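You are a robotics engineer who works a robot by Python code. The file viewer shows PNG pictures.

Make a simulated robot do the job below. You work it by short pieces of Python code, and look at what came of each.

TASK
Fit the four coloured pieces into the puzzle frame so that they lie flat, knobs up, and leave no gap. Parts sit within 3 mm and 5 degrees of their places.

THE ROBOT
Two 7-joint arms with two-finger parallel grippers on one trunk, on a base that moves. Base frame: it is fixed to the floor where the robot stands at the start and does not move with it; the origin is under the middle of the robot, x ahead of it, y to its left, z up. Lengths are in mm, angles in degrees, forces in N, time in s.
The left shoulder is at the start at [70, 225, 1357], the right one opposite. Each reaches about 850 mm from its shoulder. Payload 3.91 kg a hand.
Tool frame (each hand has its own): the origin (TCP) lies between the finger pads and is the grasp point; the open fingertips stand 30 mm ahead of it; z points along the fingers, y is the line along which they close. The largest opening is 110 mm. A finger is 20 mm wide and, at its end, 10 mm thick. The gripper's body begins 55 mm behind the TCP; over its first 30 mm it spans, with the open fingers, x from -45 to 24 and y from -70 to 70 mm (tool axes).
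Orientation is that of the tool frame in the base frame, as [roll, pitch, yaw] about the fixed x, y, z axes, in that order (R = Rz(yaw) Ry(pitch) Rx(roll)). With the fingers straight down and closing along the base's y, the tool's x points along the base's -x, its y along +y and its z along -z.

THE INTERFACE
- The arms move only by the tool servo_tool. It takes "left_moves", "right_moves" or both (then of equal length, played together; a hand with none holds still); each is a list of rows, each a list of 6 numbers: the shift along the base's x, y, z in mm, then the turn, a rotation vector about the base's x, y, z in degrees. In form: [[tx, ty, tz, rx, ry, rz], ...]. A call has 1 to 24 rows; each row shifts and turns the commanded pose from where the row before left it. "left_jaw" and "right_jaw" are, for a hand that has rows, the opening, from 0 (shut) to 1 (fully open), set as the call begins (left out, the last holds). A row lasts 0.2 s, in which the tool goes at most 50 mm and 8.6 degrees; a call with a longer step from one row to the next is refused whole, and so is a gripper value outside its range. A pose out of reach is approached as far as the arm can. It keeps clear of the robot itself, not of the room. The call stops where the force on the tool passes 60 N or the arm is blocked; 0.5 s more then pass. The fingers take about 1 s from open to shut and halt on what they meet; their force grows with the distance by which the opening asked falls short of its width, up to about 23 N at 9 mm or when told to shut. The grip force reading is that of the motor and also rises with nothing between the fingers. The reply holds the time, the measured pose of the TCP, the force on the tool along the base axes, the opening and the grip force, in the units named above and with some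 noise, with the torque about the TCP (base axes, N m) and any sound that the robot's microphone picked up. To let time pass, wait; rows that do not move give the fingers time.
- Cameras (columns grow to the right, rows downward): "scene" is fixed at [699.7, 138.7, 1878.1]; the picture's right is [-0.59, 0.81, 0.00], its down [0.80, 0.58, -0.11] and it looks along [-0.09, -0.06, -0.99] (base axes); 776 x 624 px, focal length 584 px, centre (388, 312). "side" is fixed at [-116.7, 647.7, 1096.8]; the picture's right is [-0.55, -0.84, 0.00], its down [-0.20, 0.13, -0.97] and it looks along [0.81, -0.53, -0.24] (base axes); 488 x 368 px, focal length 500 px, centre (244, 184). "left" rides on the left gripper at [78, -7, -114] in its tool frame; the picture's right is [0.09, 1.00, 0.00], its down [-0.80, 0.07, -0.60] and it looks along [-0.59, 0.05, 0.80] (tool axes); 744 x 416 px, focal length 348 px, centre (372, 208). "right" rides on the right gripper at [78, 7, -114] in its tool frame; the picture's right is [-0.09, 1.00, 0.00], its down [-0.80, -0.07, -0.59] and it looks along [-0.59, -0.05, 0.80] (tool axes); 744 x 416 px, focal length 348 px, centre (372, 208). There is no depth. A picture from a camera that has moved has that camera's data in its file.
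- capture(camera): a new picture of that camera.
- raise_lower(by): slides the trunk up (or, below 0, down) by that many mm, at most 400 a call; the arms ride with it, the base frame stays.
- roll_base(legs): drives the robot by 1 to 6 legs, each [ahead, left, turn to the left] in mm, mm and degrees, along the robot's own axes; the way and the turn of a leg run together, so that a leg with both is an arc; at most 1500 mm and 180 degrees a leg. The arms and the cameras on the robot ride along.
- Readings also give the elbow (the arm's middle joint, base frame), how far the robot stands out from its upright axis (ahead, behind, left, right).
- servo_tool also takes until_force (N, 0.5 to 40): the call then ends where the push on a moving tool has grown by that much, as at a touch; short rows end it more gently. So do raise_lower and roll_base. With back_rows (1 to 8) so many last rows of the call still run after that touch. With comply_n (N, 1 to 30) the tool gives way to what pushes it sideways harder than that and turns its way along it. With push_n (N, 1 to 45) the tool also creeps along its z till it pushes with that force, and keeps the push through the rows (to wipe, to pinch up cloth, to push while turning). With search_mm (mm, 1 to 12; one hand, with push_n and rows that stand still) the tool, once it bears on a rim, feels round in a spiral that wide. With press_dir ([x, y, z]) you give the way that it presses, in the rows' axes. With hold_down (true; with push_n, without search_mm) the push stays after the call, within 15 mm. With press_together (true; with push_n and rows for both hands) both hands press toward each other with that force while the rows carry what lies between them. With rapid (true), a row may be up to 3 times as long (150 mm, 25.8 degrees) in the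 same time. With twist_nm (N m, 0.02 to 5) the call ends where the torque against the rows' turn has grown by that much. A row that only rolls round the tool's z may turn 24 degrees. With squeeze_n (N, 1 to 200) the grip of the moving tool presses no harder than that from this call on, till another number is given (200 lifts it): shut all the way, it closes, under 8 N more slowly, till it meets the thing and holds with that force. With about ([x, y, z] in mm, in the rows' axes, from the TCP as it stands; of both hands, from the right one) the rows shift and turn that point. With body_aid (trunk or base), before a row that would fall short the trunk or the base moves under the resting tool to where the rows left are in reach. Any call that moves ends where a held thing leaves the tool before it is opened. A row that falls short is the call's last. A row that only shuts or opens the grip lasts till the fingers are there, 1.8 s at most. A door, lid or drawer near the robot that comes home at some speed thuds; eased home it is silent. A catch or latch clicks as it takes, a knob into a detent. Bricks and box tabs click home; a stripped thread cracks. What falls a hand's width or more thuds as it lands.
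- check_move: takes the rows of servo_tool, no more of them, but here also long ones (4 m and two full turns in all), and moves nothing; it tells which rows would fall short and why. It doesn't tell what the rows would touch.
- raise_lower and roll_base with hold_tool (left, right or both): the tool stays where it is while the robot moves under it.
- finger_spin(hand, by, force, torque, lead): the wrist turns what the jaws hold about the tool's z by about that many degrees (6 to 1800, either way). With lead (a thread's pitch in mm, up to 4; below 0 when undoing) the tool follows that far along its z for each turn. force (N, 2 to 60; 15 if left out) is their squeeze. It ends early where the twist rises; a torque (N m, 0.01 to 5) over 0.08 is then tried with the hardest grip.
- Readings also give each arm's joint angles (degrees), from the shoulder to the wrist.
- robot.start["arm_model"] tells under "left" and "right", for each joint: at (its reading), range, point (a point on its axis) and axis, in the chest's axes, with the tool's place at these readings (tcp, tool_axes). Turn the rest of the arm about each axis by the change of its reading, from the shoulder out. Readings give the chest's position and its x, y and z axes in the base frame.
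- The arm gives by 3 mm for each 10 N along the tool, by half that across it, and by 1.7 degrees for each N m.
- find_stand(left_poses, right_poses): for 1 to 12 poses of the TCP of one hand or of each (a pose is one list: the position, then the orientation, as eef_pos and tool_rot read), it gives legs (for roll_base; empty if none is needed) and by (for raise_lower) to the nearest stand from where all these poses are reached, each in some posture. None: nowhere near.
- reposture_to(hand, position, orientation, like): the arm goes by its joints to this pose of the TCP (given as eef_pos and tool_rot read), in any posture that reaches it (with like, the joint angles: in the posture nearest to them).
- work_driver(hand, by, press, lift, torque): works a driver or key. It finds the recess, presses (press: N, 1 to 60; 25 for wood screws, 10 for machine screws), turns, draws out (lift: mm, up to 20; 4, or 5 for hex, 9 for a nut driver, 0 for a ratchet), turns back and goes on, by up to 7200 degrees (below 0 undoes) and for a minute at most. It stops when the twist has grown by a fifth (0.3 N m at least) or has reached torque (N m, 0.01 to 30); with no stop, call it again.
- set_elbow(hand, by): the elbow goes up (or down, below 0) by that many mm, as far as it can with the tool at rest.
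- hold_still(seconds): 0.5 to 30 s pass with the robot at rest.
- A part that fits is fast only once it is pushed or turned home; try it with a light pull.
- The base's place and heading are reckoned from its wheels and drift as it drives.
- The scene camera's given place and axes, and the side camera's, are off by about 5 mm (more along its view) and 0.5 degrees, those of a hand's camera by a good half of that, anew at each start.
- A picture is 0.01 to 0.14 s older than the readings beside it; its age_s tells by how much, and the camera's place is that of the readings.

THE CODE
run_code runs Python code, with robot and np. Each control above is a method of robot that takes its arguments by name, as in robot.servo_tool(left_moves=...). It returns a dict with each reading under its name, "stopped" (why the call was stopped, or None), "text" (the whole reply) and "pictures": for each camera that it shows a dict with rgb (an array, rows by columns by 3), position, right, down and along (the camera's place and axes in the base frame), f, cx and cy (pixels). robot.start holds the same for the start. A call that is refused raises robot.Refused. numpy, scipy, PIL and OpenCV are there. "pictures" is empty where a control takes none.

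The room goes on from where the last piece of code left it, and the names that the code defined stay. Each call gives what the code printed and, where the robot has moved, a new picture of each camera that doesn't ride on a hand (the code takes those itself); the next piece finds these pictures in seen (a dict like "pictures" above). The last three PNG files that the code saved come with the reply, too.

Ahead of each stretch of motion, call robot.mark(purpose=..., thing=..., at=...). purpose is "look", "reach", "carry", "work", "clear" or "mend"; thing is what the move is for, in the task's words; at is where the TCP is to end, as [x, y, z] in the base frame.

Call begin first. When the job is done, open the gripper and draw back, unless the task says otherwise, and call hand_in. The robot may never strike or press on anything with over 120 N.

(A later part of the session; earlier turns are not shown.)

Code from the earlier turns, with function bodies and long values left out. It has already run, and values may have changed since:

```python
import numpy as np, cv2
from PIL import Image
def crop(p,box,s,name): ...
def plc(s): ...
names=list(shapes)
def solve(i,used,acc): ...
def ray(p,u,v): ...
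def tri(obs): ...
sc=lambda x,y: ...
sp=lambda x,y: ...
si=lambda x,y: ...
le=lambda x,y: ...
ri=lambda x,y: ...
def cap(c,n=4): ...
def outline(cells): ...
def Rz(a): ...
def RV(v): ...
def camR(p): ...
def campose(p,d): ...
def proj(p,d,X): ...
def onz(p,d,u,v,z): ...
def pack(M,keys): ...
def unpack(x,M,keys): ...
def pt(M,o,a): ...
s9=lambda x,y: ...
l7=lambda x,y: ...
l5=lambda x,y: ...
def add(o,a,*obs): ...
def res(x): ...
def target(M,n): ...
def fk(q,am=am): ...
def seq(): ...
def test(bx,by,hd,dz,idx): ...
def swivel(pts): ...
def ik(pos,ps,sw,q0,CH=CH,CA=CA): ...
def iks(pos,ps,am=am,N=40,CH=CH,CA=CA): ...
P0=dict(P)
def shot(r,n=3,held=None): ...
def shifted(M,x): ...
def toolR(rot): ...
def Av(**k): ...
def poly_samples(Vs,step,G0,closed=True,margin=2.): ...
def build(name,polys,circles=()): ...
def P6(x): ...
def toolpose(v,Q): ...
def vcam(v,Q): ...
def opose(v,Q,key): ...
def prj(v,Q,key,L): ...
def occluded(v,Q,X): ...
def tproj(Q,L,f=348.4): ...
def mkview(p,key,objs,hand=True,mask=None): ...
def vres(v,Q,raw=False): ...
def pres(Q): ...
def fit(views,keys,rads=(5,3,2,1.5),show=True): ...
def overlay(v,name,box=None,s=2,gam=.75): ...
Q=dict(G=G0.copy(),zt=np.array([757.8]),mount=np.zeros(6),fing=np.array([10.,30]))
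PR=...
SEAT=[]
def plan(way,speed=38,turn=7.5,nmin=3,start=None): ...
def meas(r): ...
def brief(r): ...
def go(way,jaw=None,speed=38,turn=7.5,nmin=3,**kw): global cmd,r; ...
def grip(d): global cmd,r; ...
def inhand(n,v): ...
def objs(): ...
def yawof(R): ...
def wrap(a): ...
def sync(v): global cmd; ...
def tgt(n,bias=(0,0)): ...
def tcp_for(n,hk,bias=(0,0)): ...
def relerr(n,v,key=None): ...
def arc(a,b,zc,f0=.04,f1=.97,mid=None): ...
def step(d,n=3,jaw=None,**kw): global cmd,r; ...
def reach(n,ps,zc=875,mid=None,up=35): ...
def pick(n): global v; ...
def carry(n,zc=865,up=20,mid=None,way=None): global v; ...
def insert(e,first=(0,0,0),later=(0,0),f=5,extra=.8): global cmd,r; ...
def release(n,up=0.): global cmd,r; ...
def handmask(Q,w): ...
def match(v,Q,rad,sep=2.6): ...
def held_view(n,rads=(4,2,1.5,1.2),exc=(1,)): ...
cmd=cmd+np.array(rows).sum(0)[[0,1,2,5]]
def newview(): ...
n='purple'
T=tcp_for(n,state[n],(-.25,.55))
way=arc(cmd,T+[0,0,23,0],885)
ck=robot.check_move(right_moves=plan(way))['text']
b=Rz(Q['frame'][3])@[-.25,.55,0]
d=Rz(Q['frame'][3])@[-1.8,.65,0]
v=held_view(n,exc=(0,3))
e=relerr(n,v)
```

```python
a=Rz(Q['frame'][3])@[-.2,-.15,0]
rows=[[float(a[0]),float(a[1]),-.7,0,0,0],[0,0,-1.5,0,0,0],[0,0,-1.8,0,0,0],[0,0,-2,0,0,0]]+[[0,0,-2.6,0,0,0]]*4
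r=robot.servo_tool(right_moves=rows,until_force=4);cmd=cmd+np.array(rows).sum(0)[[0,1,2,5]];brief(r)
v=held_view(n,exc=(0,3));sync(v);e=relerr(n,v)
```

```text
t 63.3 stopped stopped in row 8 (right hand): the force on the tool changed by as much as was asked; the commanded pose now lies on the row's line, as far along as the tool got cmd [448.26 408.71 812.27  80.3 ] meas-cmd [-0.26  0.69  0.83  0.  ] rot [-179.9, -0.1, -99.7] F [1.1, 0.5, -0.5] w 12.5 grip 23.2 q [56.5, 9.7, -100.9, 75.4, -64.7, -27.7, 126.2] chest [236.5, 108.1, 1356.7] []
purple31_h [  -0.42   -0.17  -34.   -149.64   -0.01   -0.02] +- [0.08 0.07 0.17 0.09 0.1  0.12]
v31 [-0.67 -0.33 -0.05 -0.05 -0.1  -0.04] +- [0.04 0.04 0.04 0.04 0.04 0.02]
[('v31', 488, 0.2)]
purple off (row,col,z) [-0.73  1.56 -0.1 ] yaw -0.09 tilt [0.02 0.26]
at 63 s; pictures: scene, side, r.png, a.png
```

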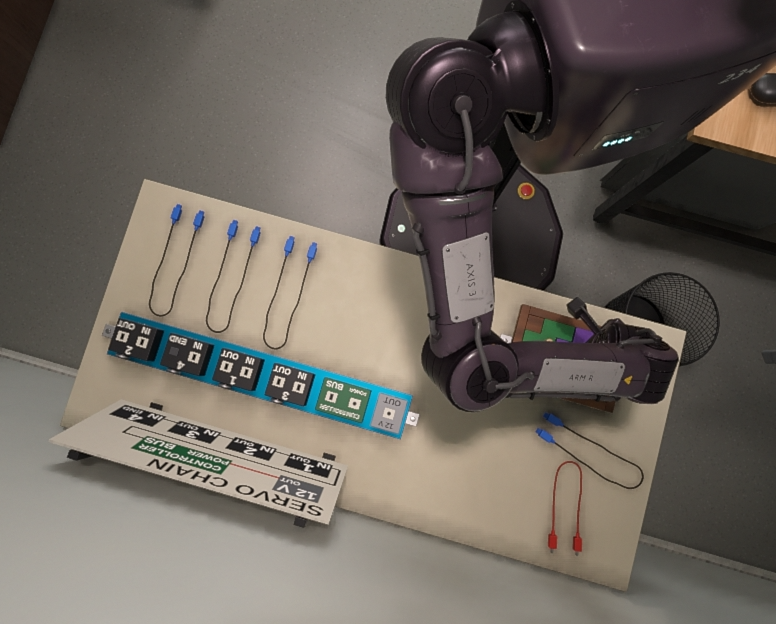

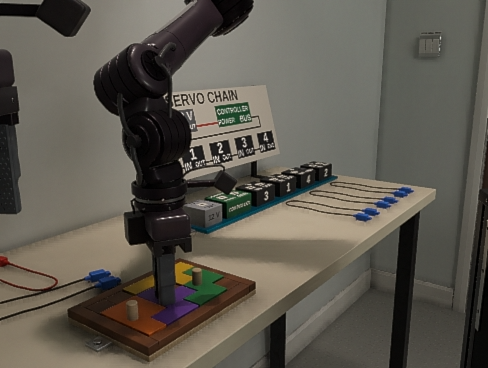

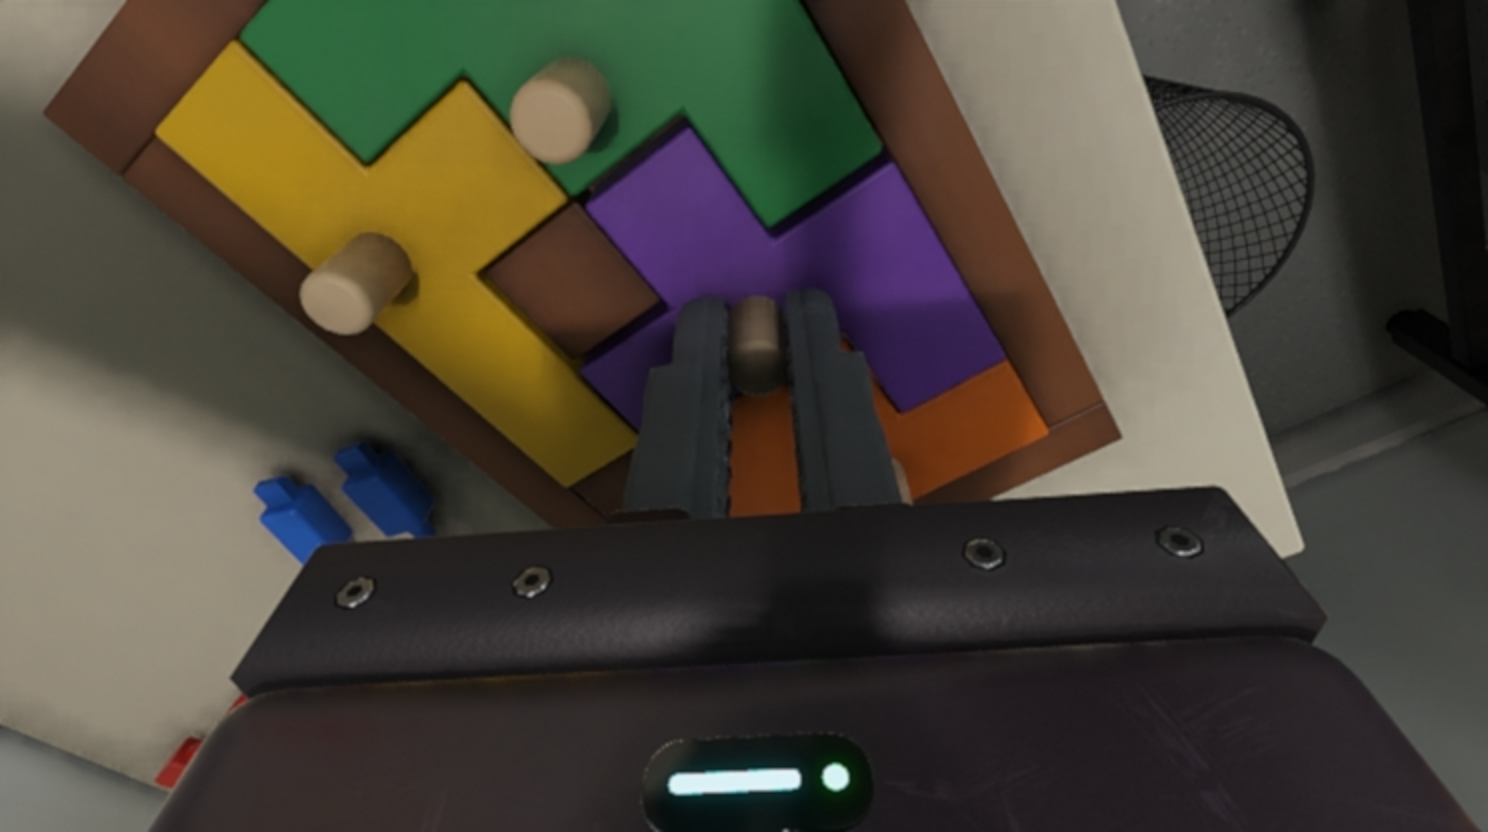

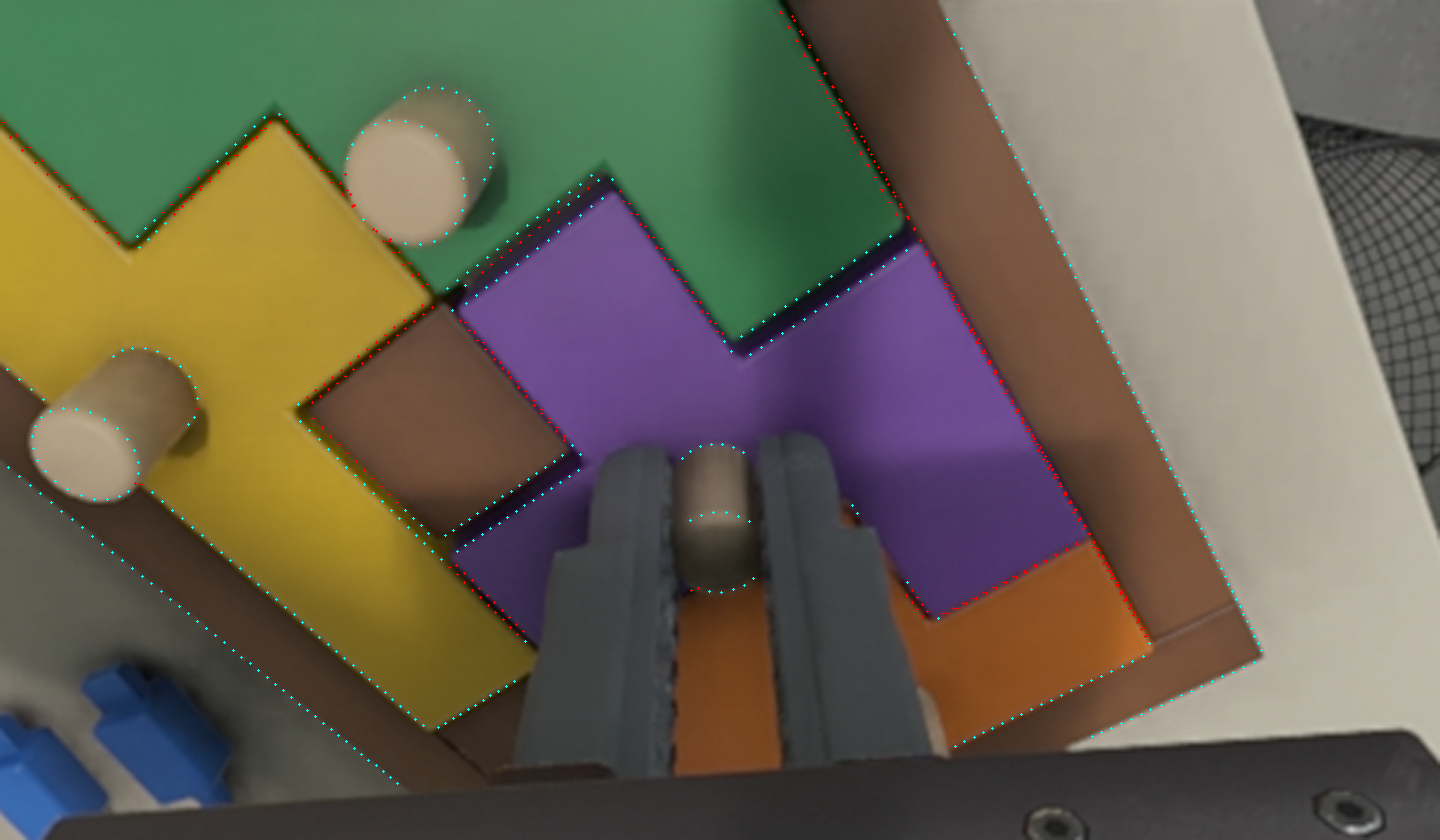

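```python
d=Rz(Q['frame'][3])@[.4,-1.5,0]
step([d[0],d[1],0,0],2)
v=held_view(n,exc=(0,3));sync(v);e=relerr(n,v)
```

```text
t 63.9 stopped None cmd [448.12 407.96 813.4   80.27] meas-cmd [1.98 1.14 0.1  0.03] rot [179.8, -0.3, -99.7] F [0.3, 0.4, -0.7] w 12.5 grip 22.7 q [56.5, 9.9, -100.9, 75.5, -64.7, -27.6, 126.0] chest [236.2, 108.0, 1356.7] []
purple32_h [  -0.39   -0.13  -34.14 -149.66   -0.01   -0.04] +- [0.09 0.08 0.17 0.09 0.1  0.12]
v32 [-1.29 -0.61 -0.11 -0.08 -0.13  0.04] +- [0.04 0.04 0.04 0.04 0.04 0.02]
[('v32', 465, 0.17)]
purple off (row,col,z) [-0.26  0.63 -0.18] yaw -0.03 tilt [0.13 0.25]
at 64 s; pictures: scene, side, r.png, a.png
```

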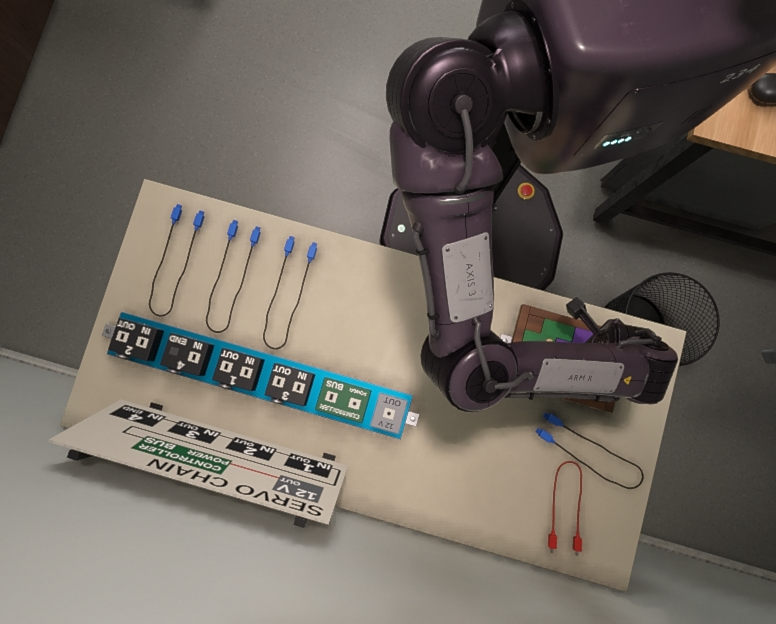

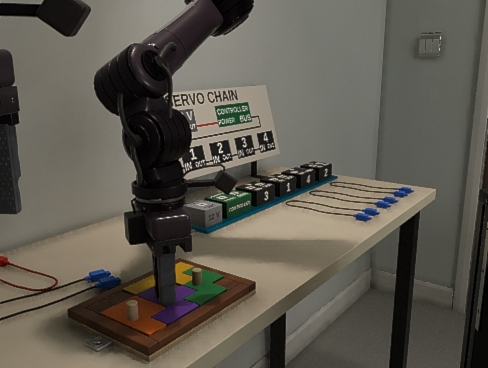

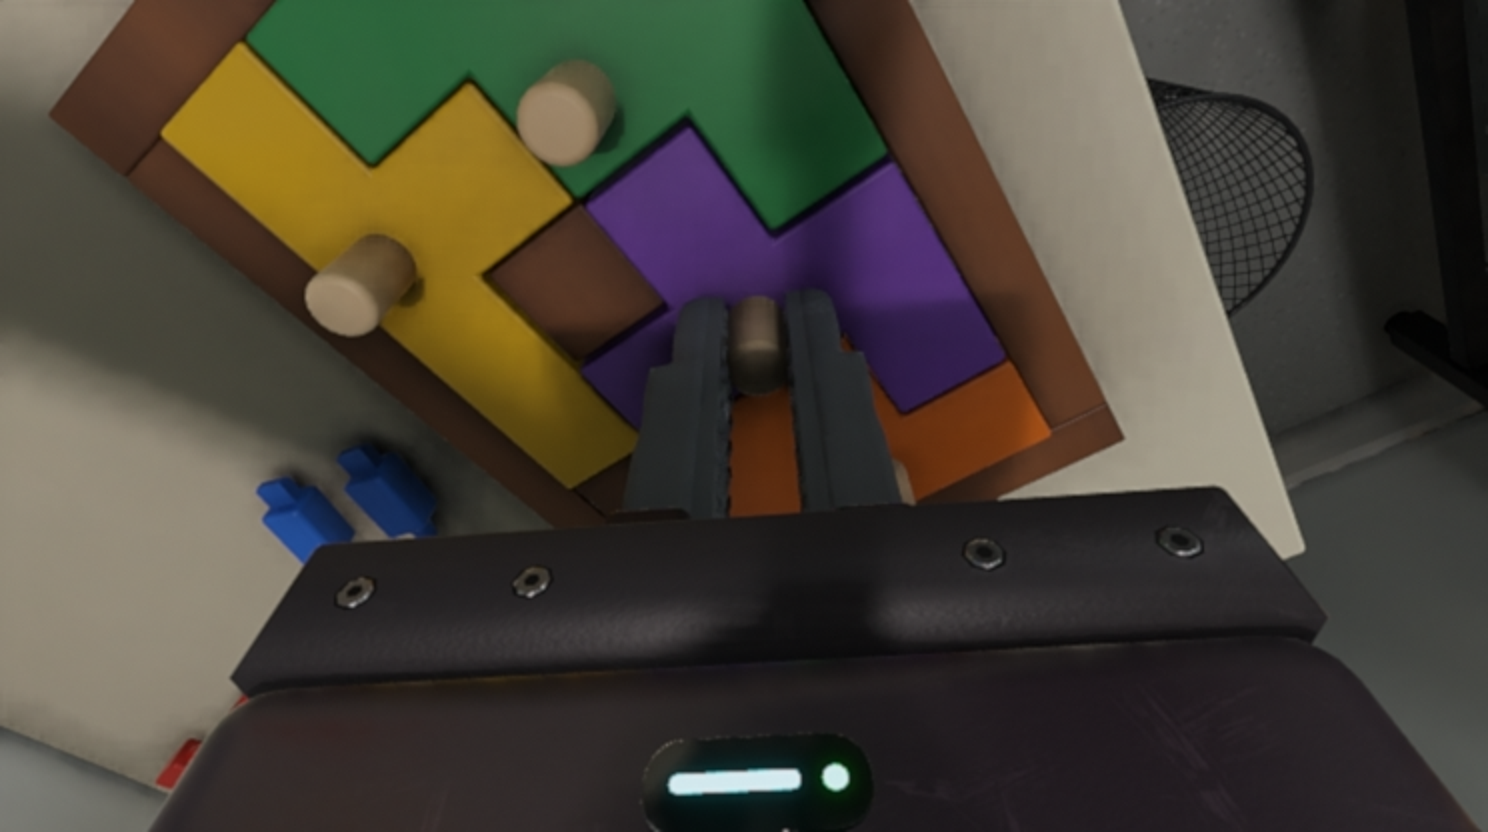

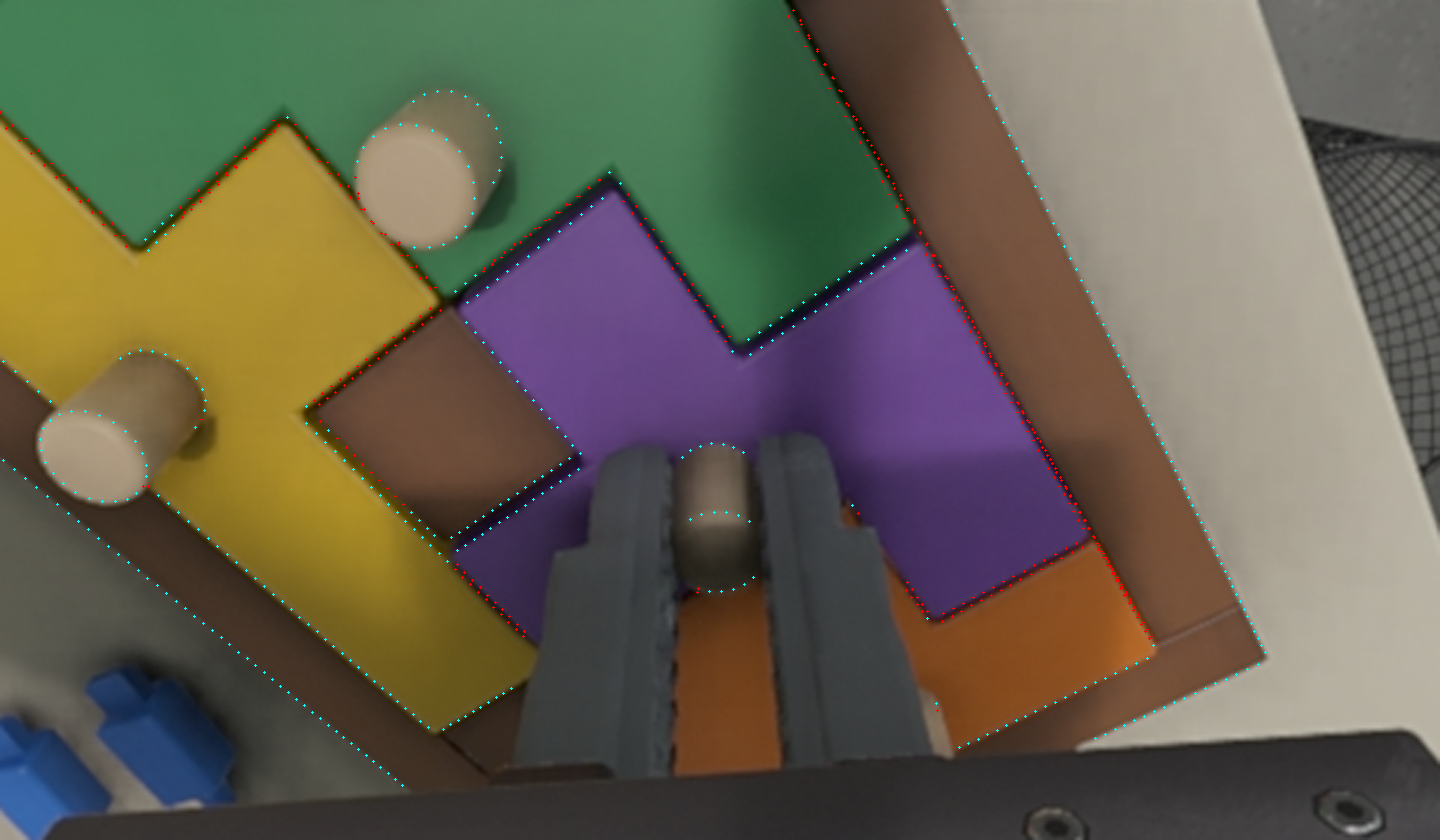

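```python
v=release('purple')
end=np.array([520,200,930,cmd[3]]);way=[cmd+[0,0,35,0],cmd+[8,-24,75,0],end]
ck=robot.check_move(right_moves=plan(way))['text'];print(ck);assert 'every row' in ck
robot.mark(purpose='clear',thing='purple piece',at=[float(a) for a in end[:3]])
go(way,jaw=1.)
SF=cap('scene',6);DF=cap('side',6)
a=mkview(SF,'scene',objs(),False);b=mkview(DF,'side',objs(),False)
pk=[n+'_p' for n in names];SEAT.clear()
for k in pk: PR[k]=(Q[k].copy(),np.array([3,3,3,3,3,3.]))
fit([a,b],pk,(2,1.5,1.2),False)
for n in names: relerr(n,a)
crop(SF,(480,285,660,430),7,'a.png');crop(DF,(55,240,275,368),6,'b.png')
df=np.abs(SF['img']-P0['scene']['img']).max(2);Image.fromarray(np.clip(df*3,0,255).astype(np.uint8)).resize((1164,936)).save('c.png')
```

```text
t 65.1 stopped None cmd [448.11 408.52 813.46  80.36] meas-cmd [1.49 0.38 0.34 0.04] rot [-179.7, 0.1, -99.6] F [0.1, -0.1, -0.4] w 36.9 grip 0.0 q [56.5, 9.8, -101.0, 75.8, -64.7, -28.1, 126.3] chest [236.2, 107.9, 1356.7] ['left_mean force: [-0.12, 0.16, 0.04]', 'right_mean force: [-0.05, 0.02, -0.3]']
purple_p [447.86 407.92 779.5  -69.28   0.     0.  ] +- [0.08 0.06 0.05 0.1  0.02 0.02]
v33 [-1.28  0.31  0.14 -0.12 -0.06 -0.07] +- [0.04 0.04 0.04 0.04 0.04 0.02]
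[('v33', 441, 0.21)]
purple off (row,col,z) [-0.5   0.79  0.  ] yaw -0.01 tilt [ 0. -0.]
every row is in reach
t 67.7 stopped None cmd [520.   200.   930.    80.32] meas-cmd [ 4.1  -1.9   0.3   0.08] rot [-180.0, 0.2, -99.6] F [-0.8, 0.3, -0.3] w 110.2 grip 0.1 q [71.2, 53.3, -113.0, 131.7, -67.0, -33.6, 137.2] chest [236.6, 107.8, 1357.1] []
purple off (row,col,z) [-0.12  1.33  0.86] yaw 0.1 tilt [-1.13 -1.55]
yellow off (row,col,z) [-0.49 -0.9   0.41] yaw -0.2 tilt [0.23 0.1 ]
orange off (row,col,z) [-0.64  0.52  0.56] yaw 0.16 tilt [-0.02 -0.36]
green off (row,col,z) [-0.43 -0.46  0.56] yaw 0.38 tilt [-0.44 -0.38]
at 68 s; pictures: scene, side, a.png, b.png, c.png
```

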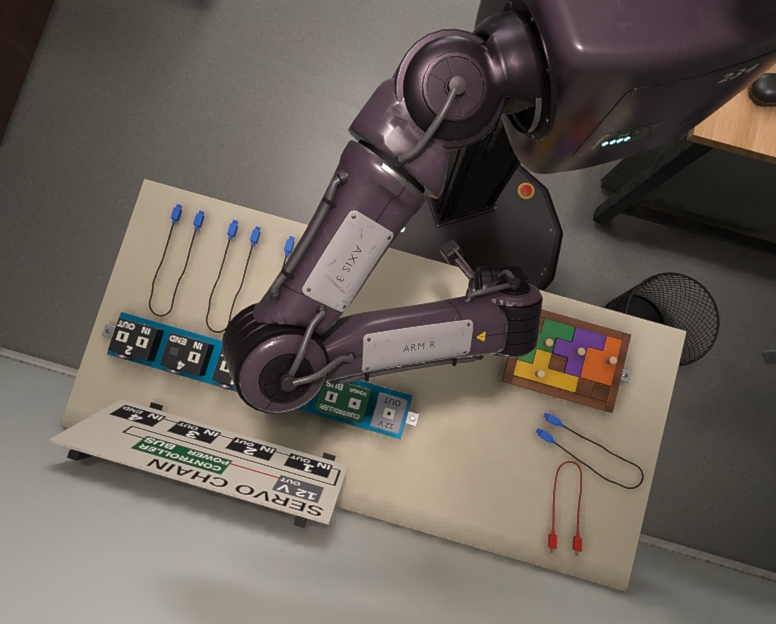

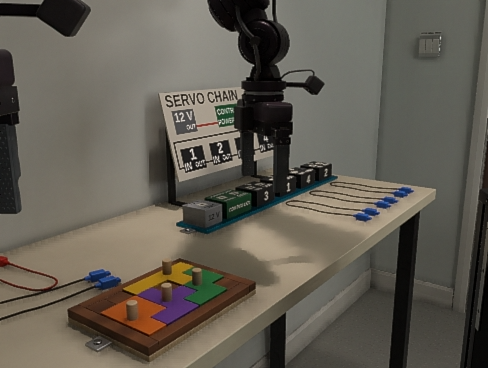

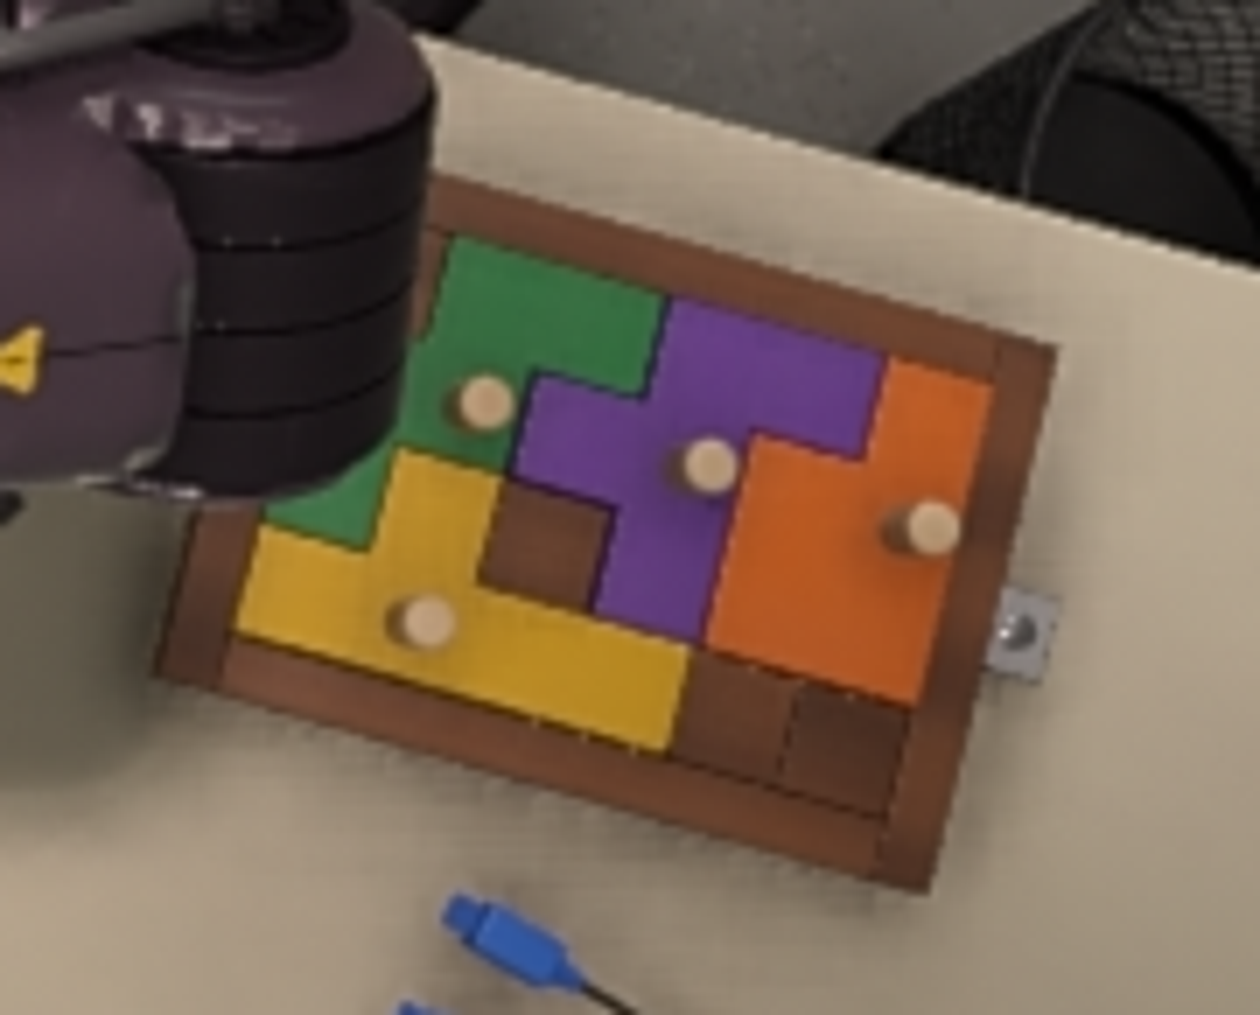

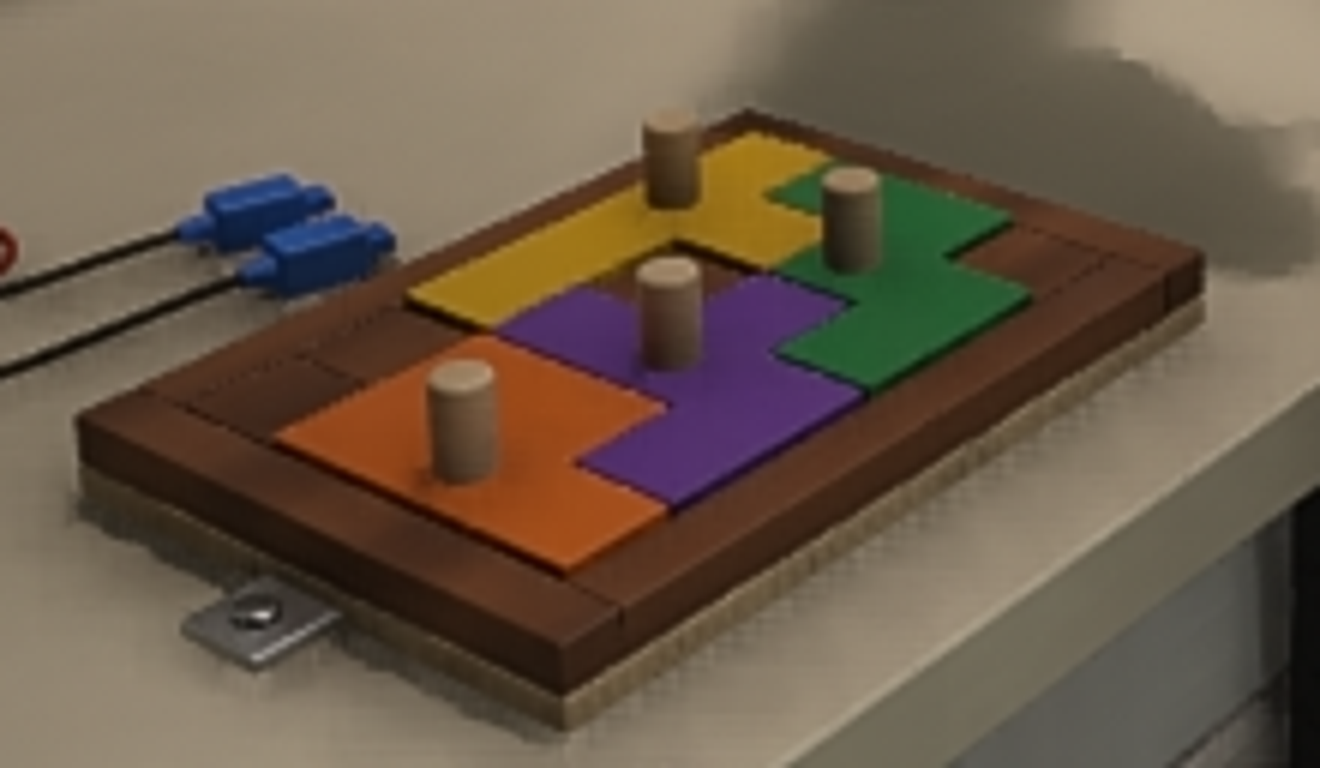

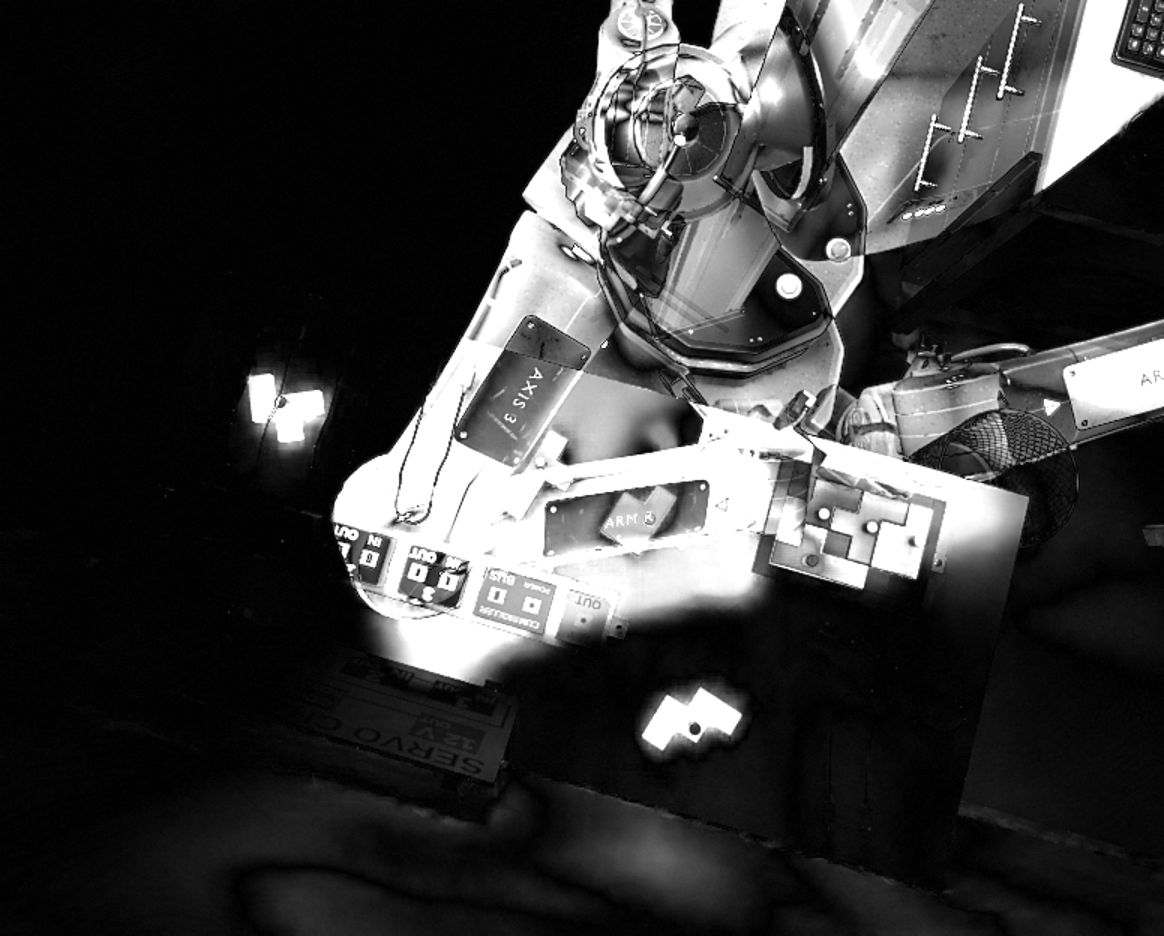

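Request:
hand_in()

```text
Handed in.
```

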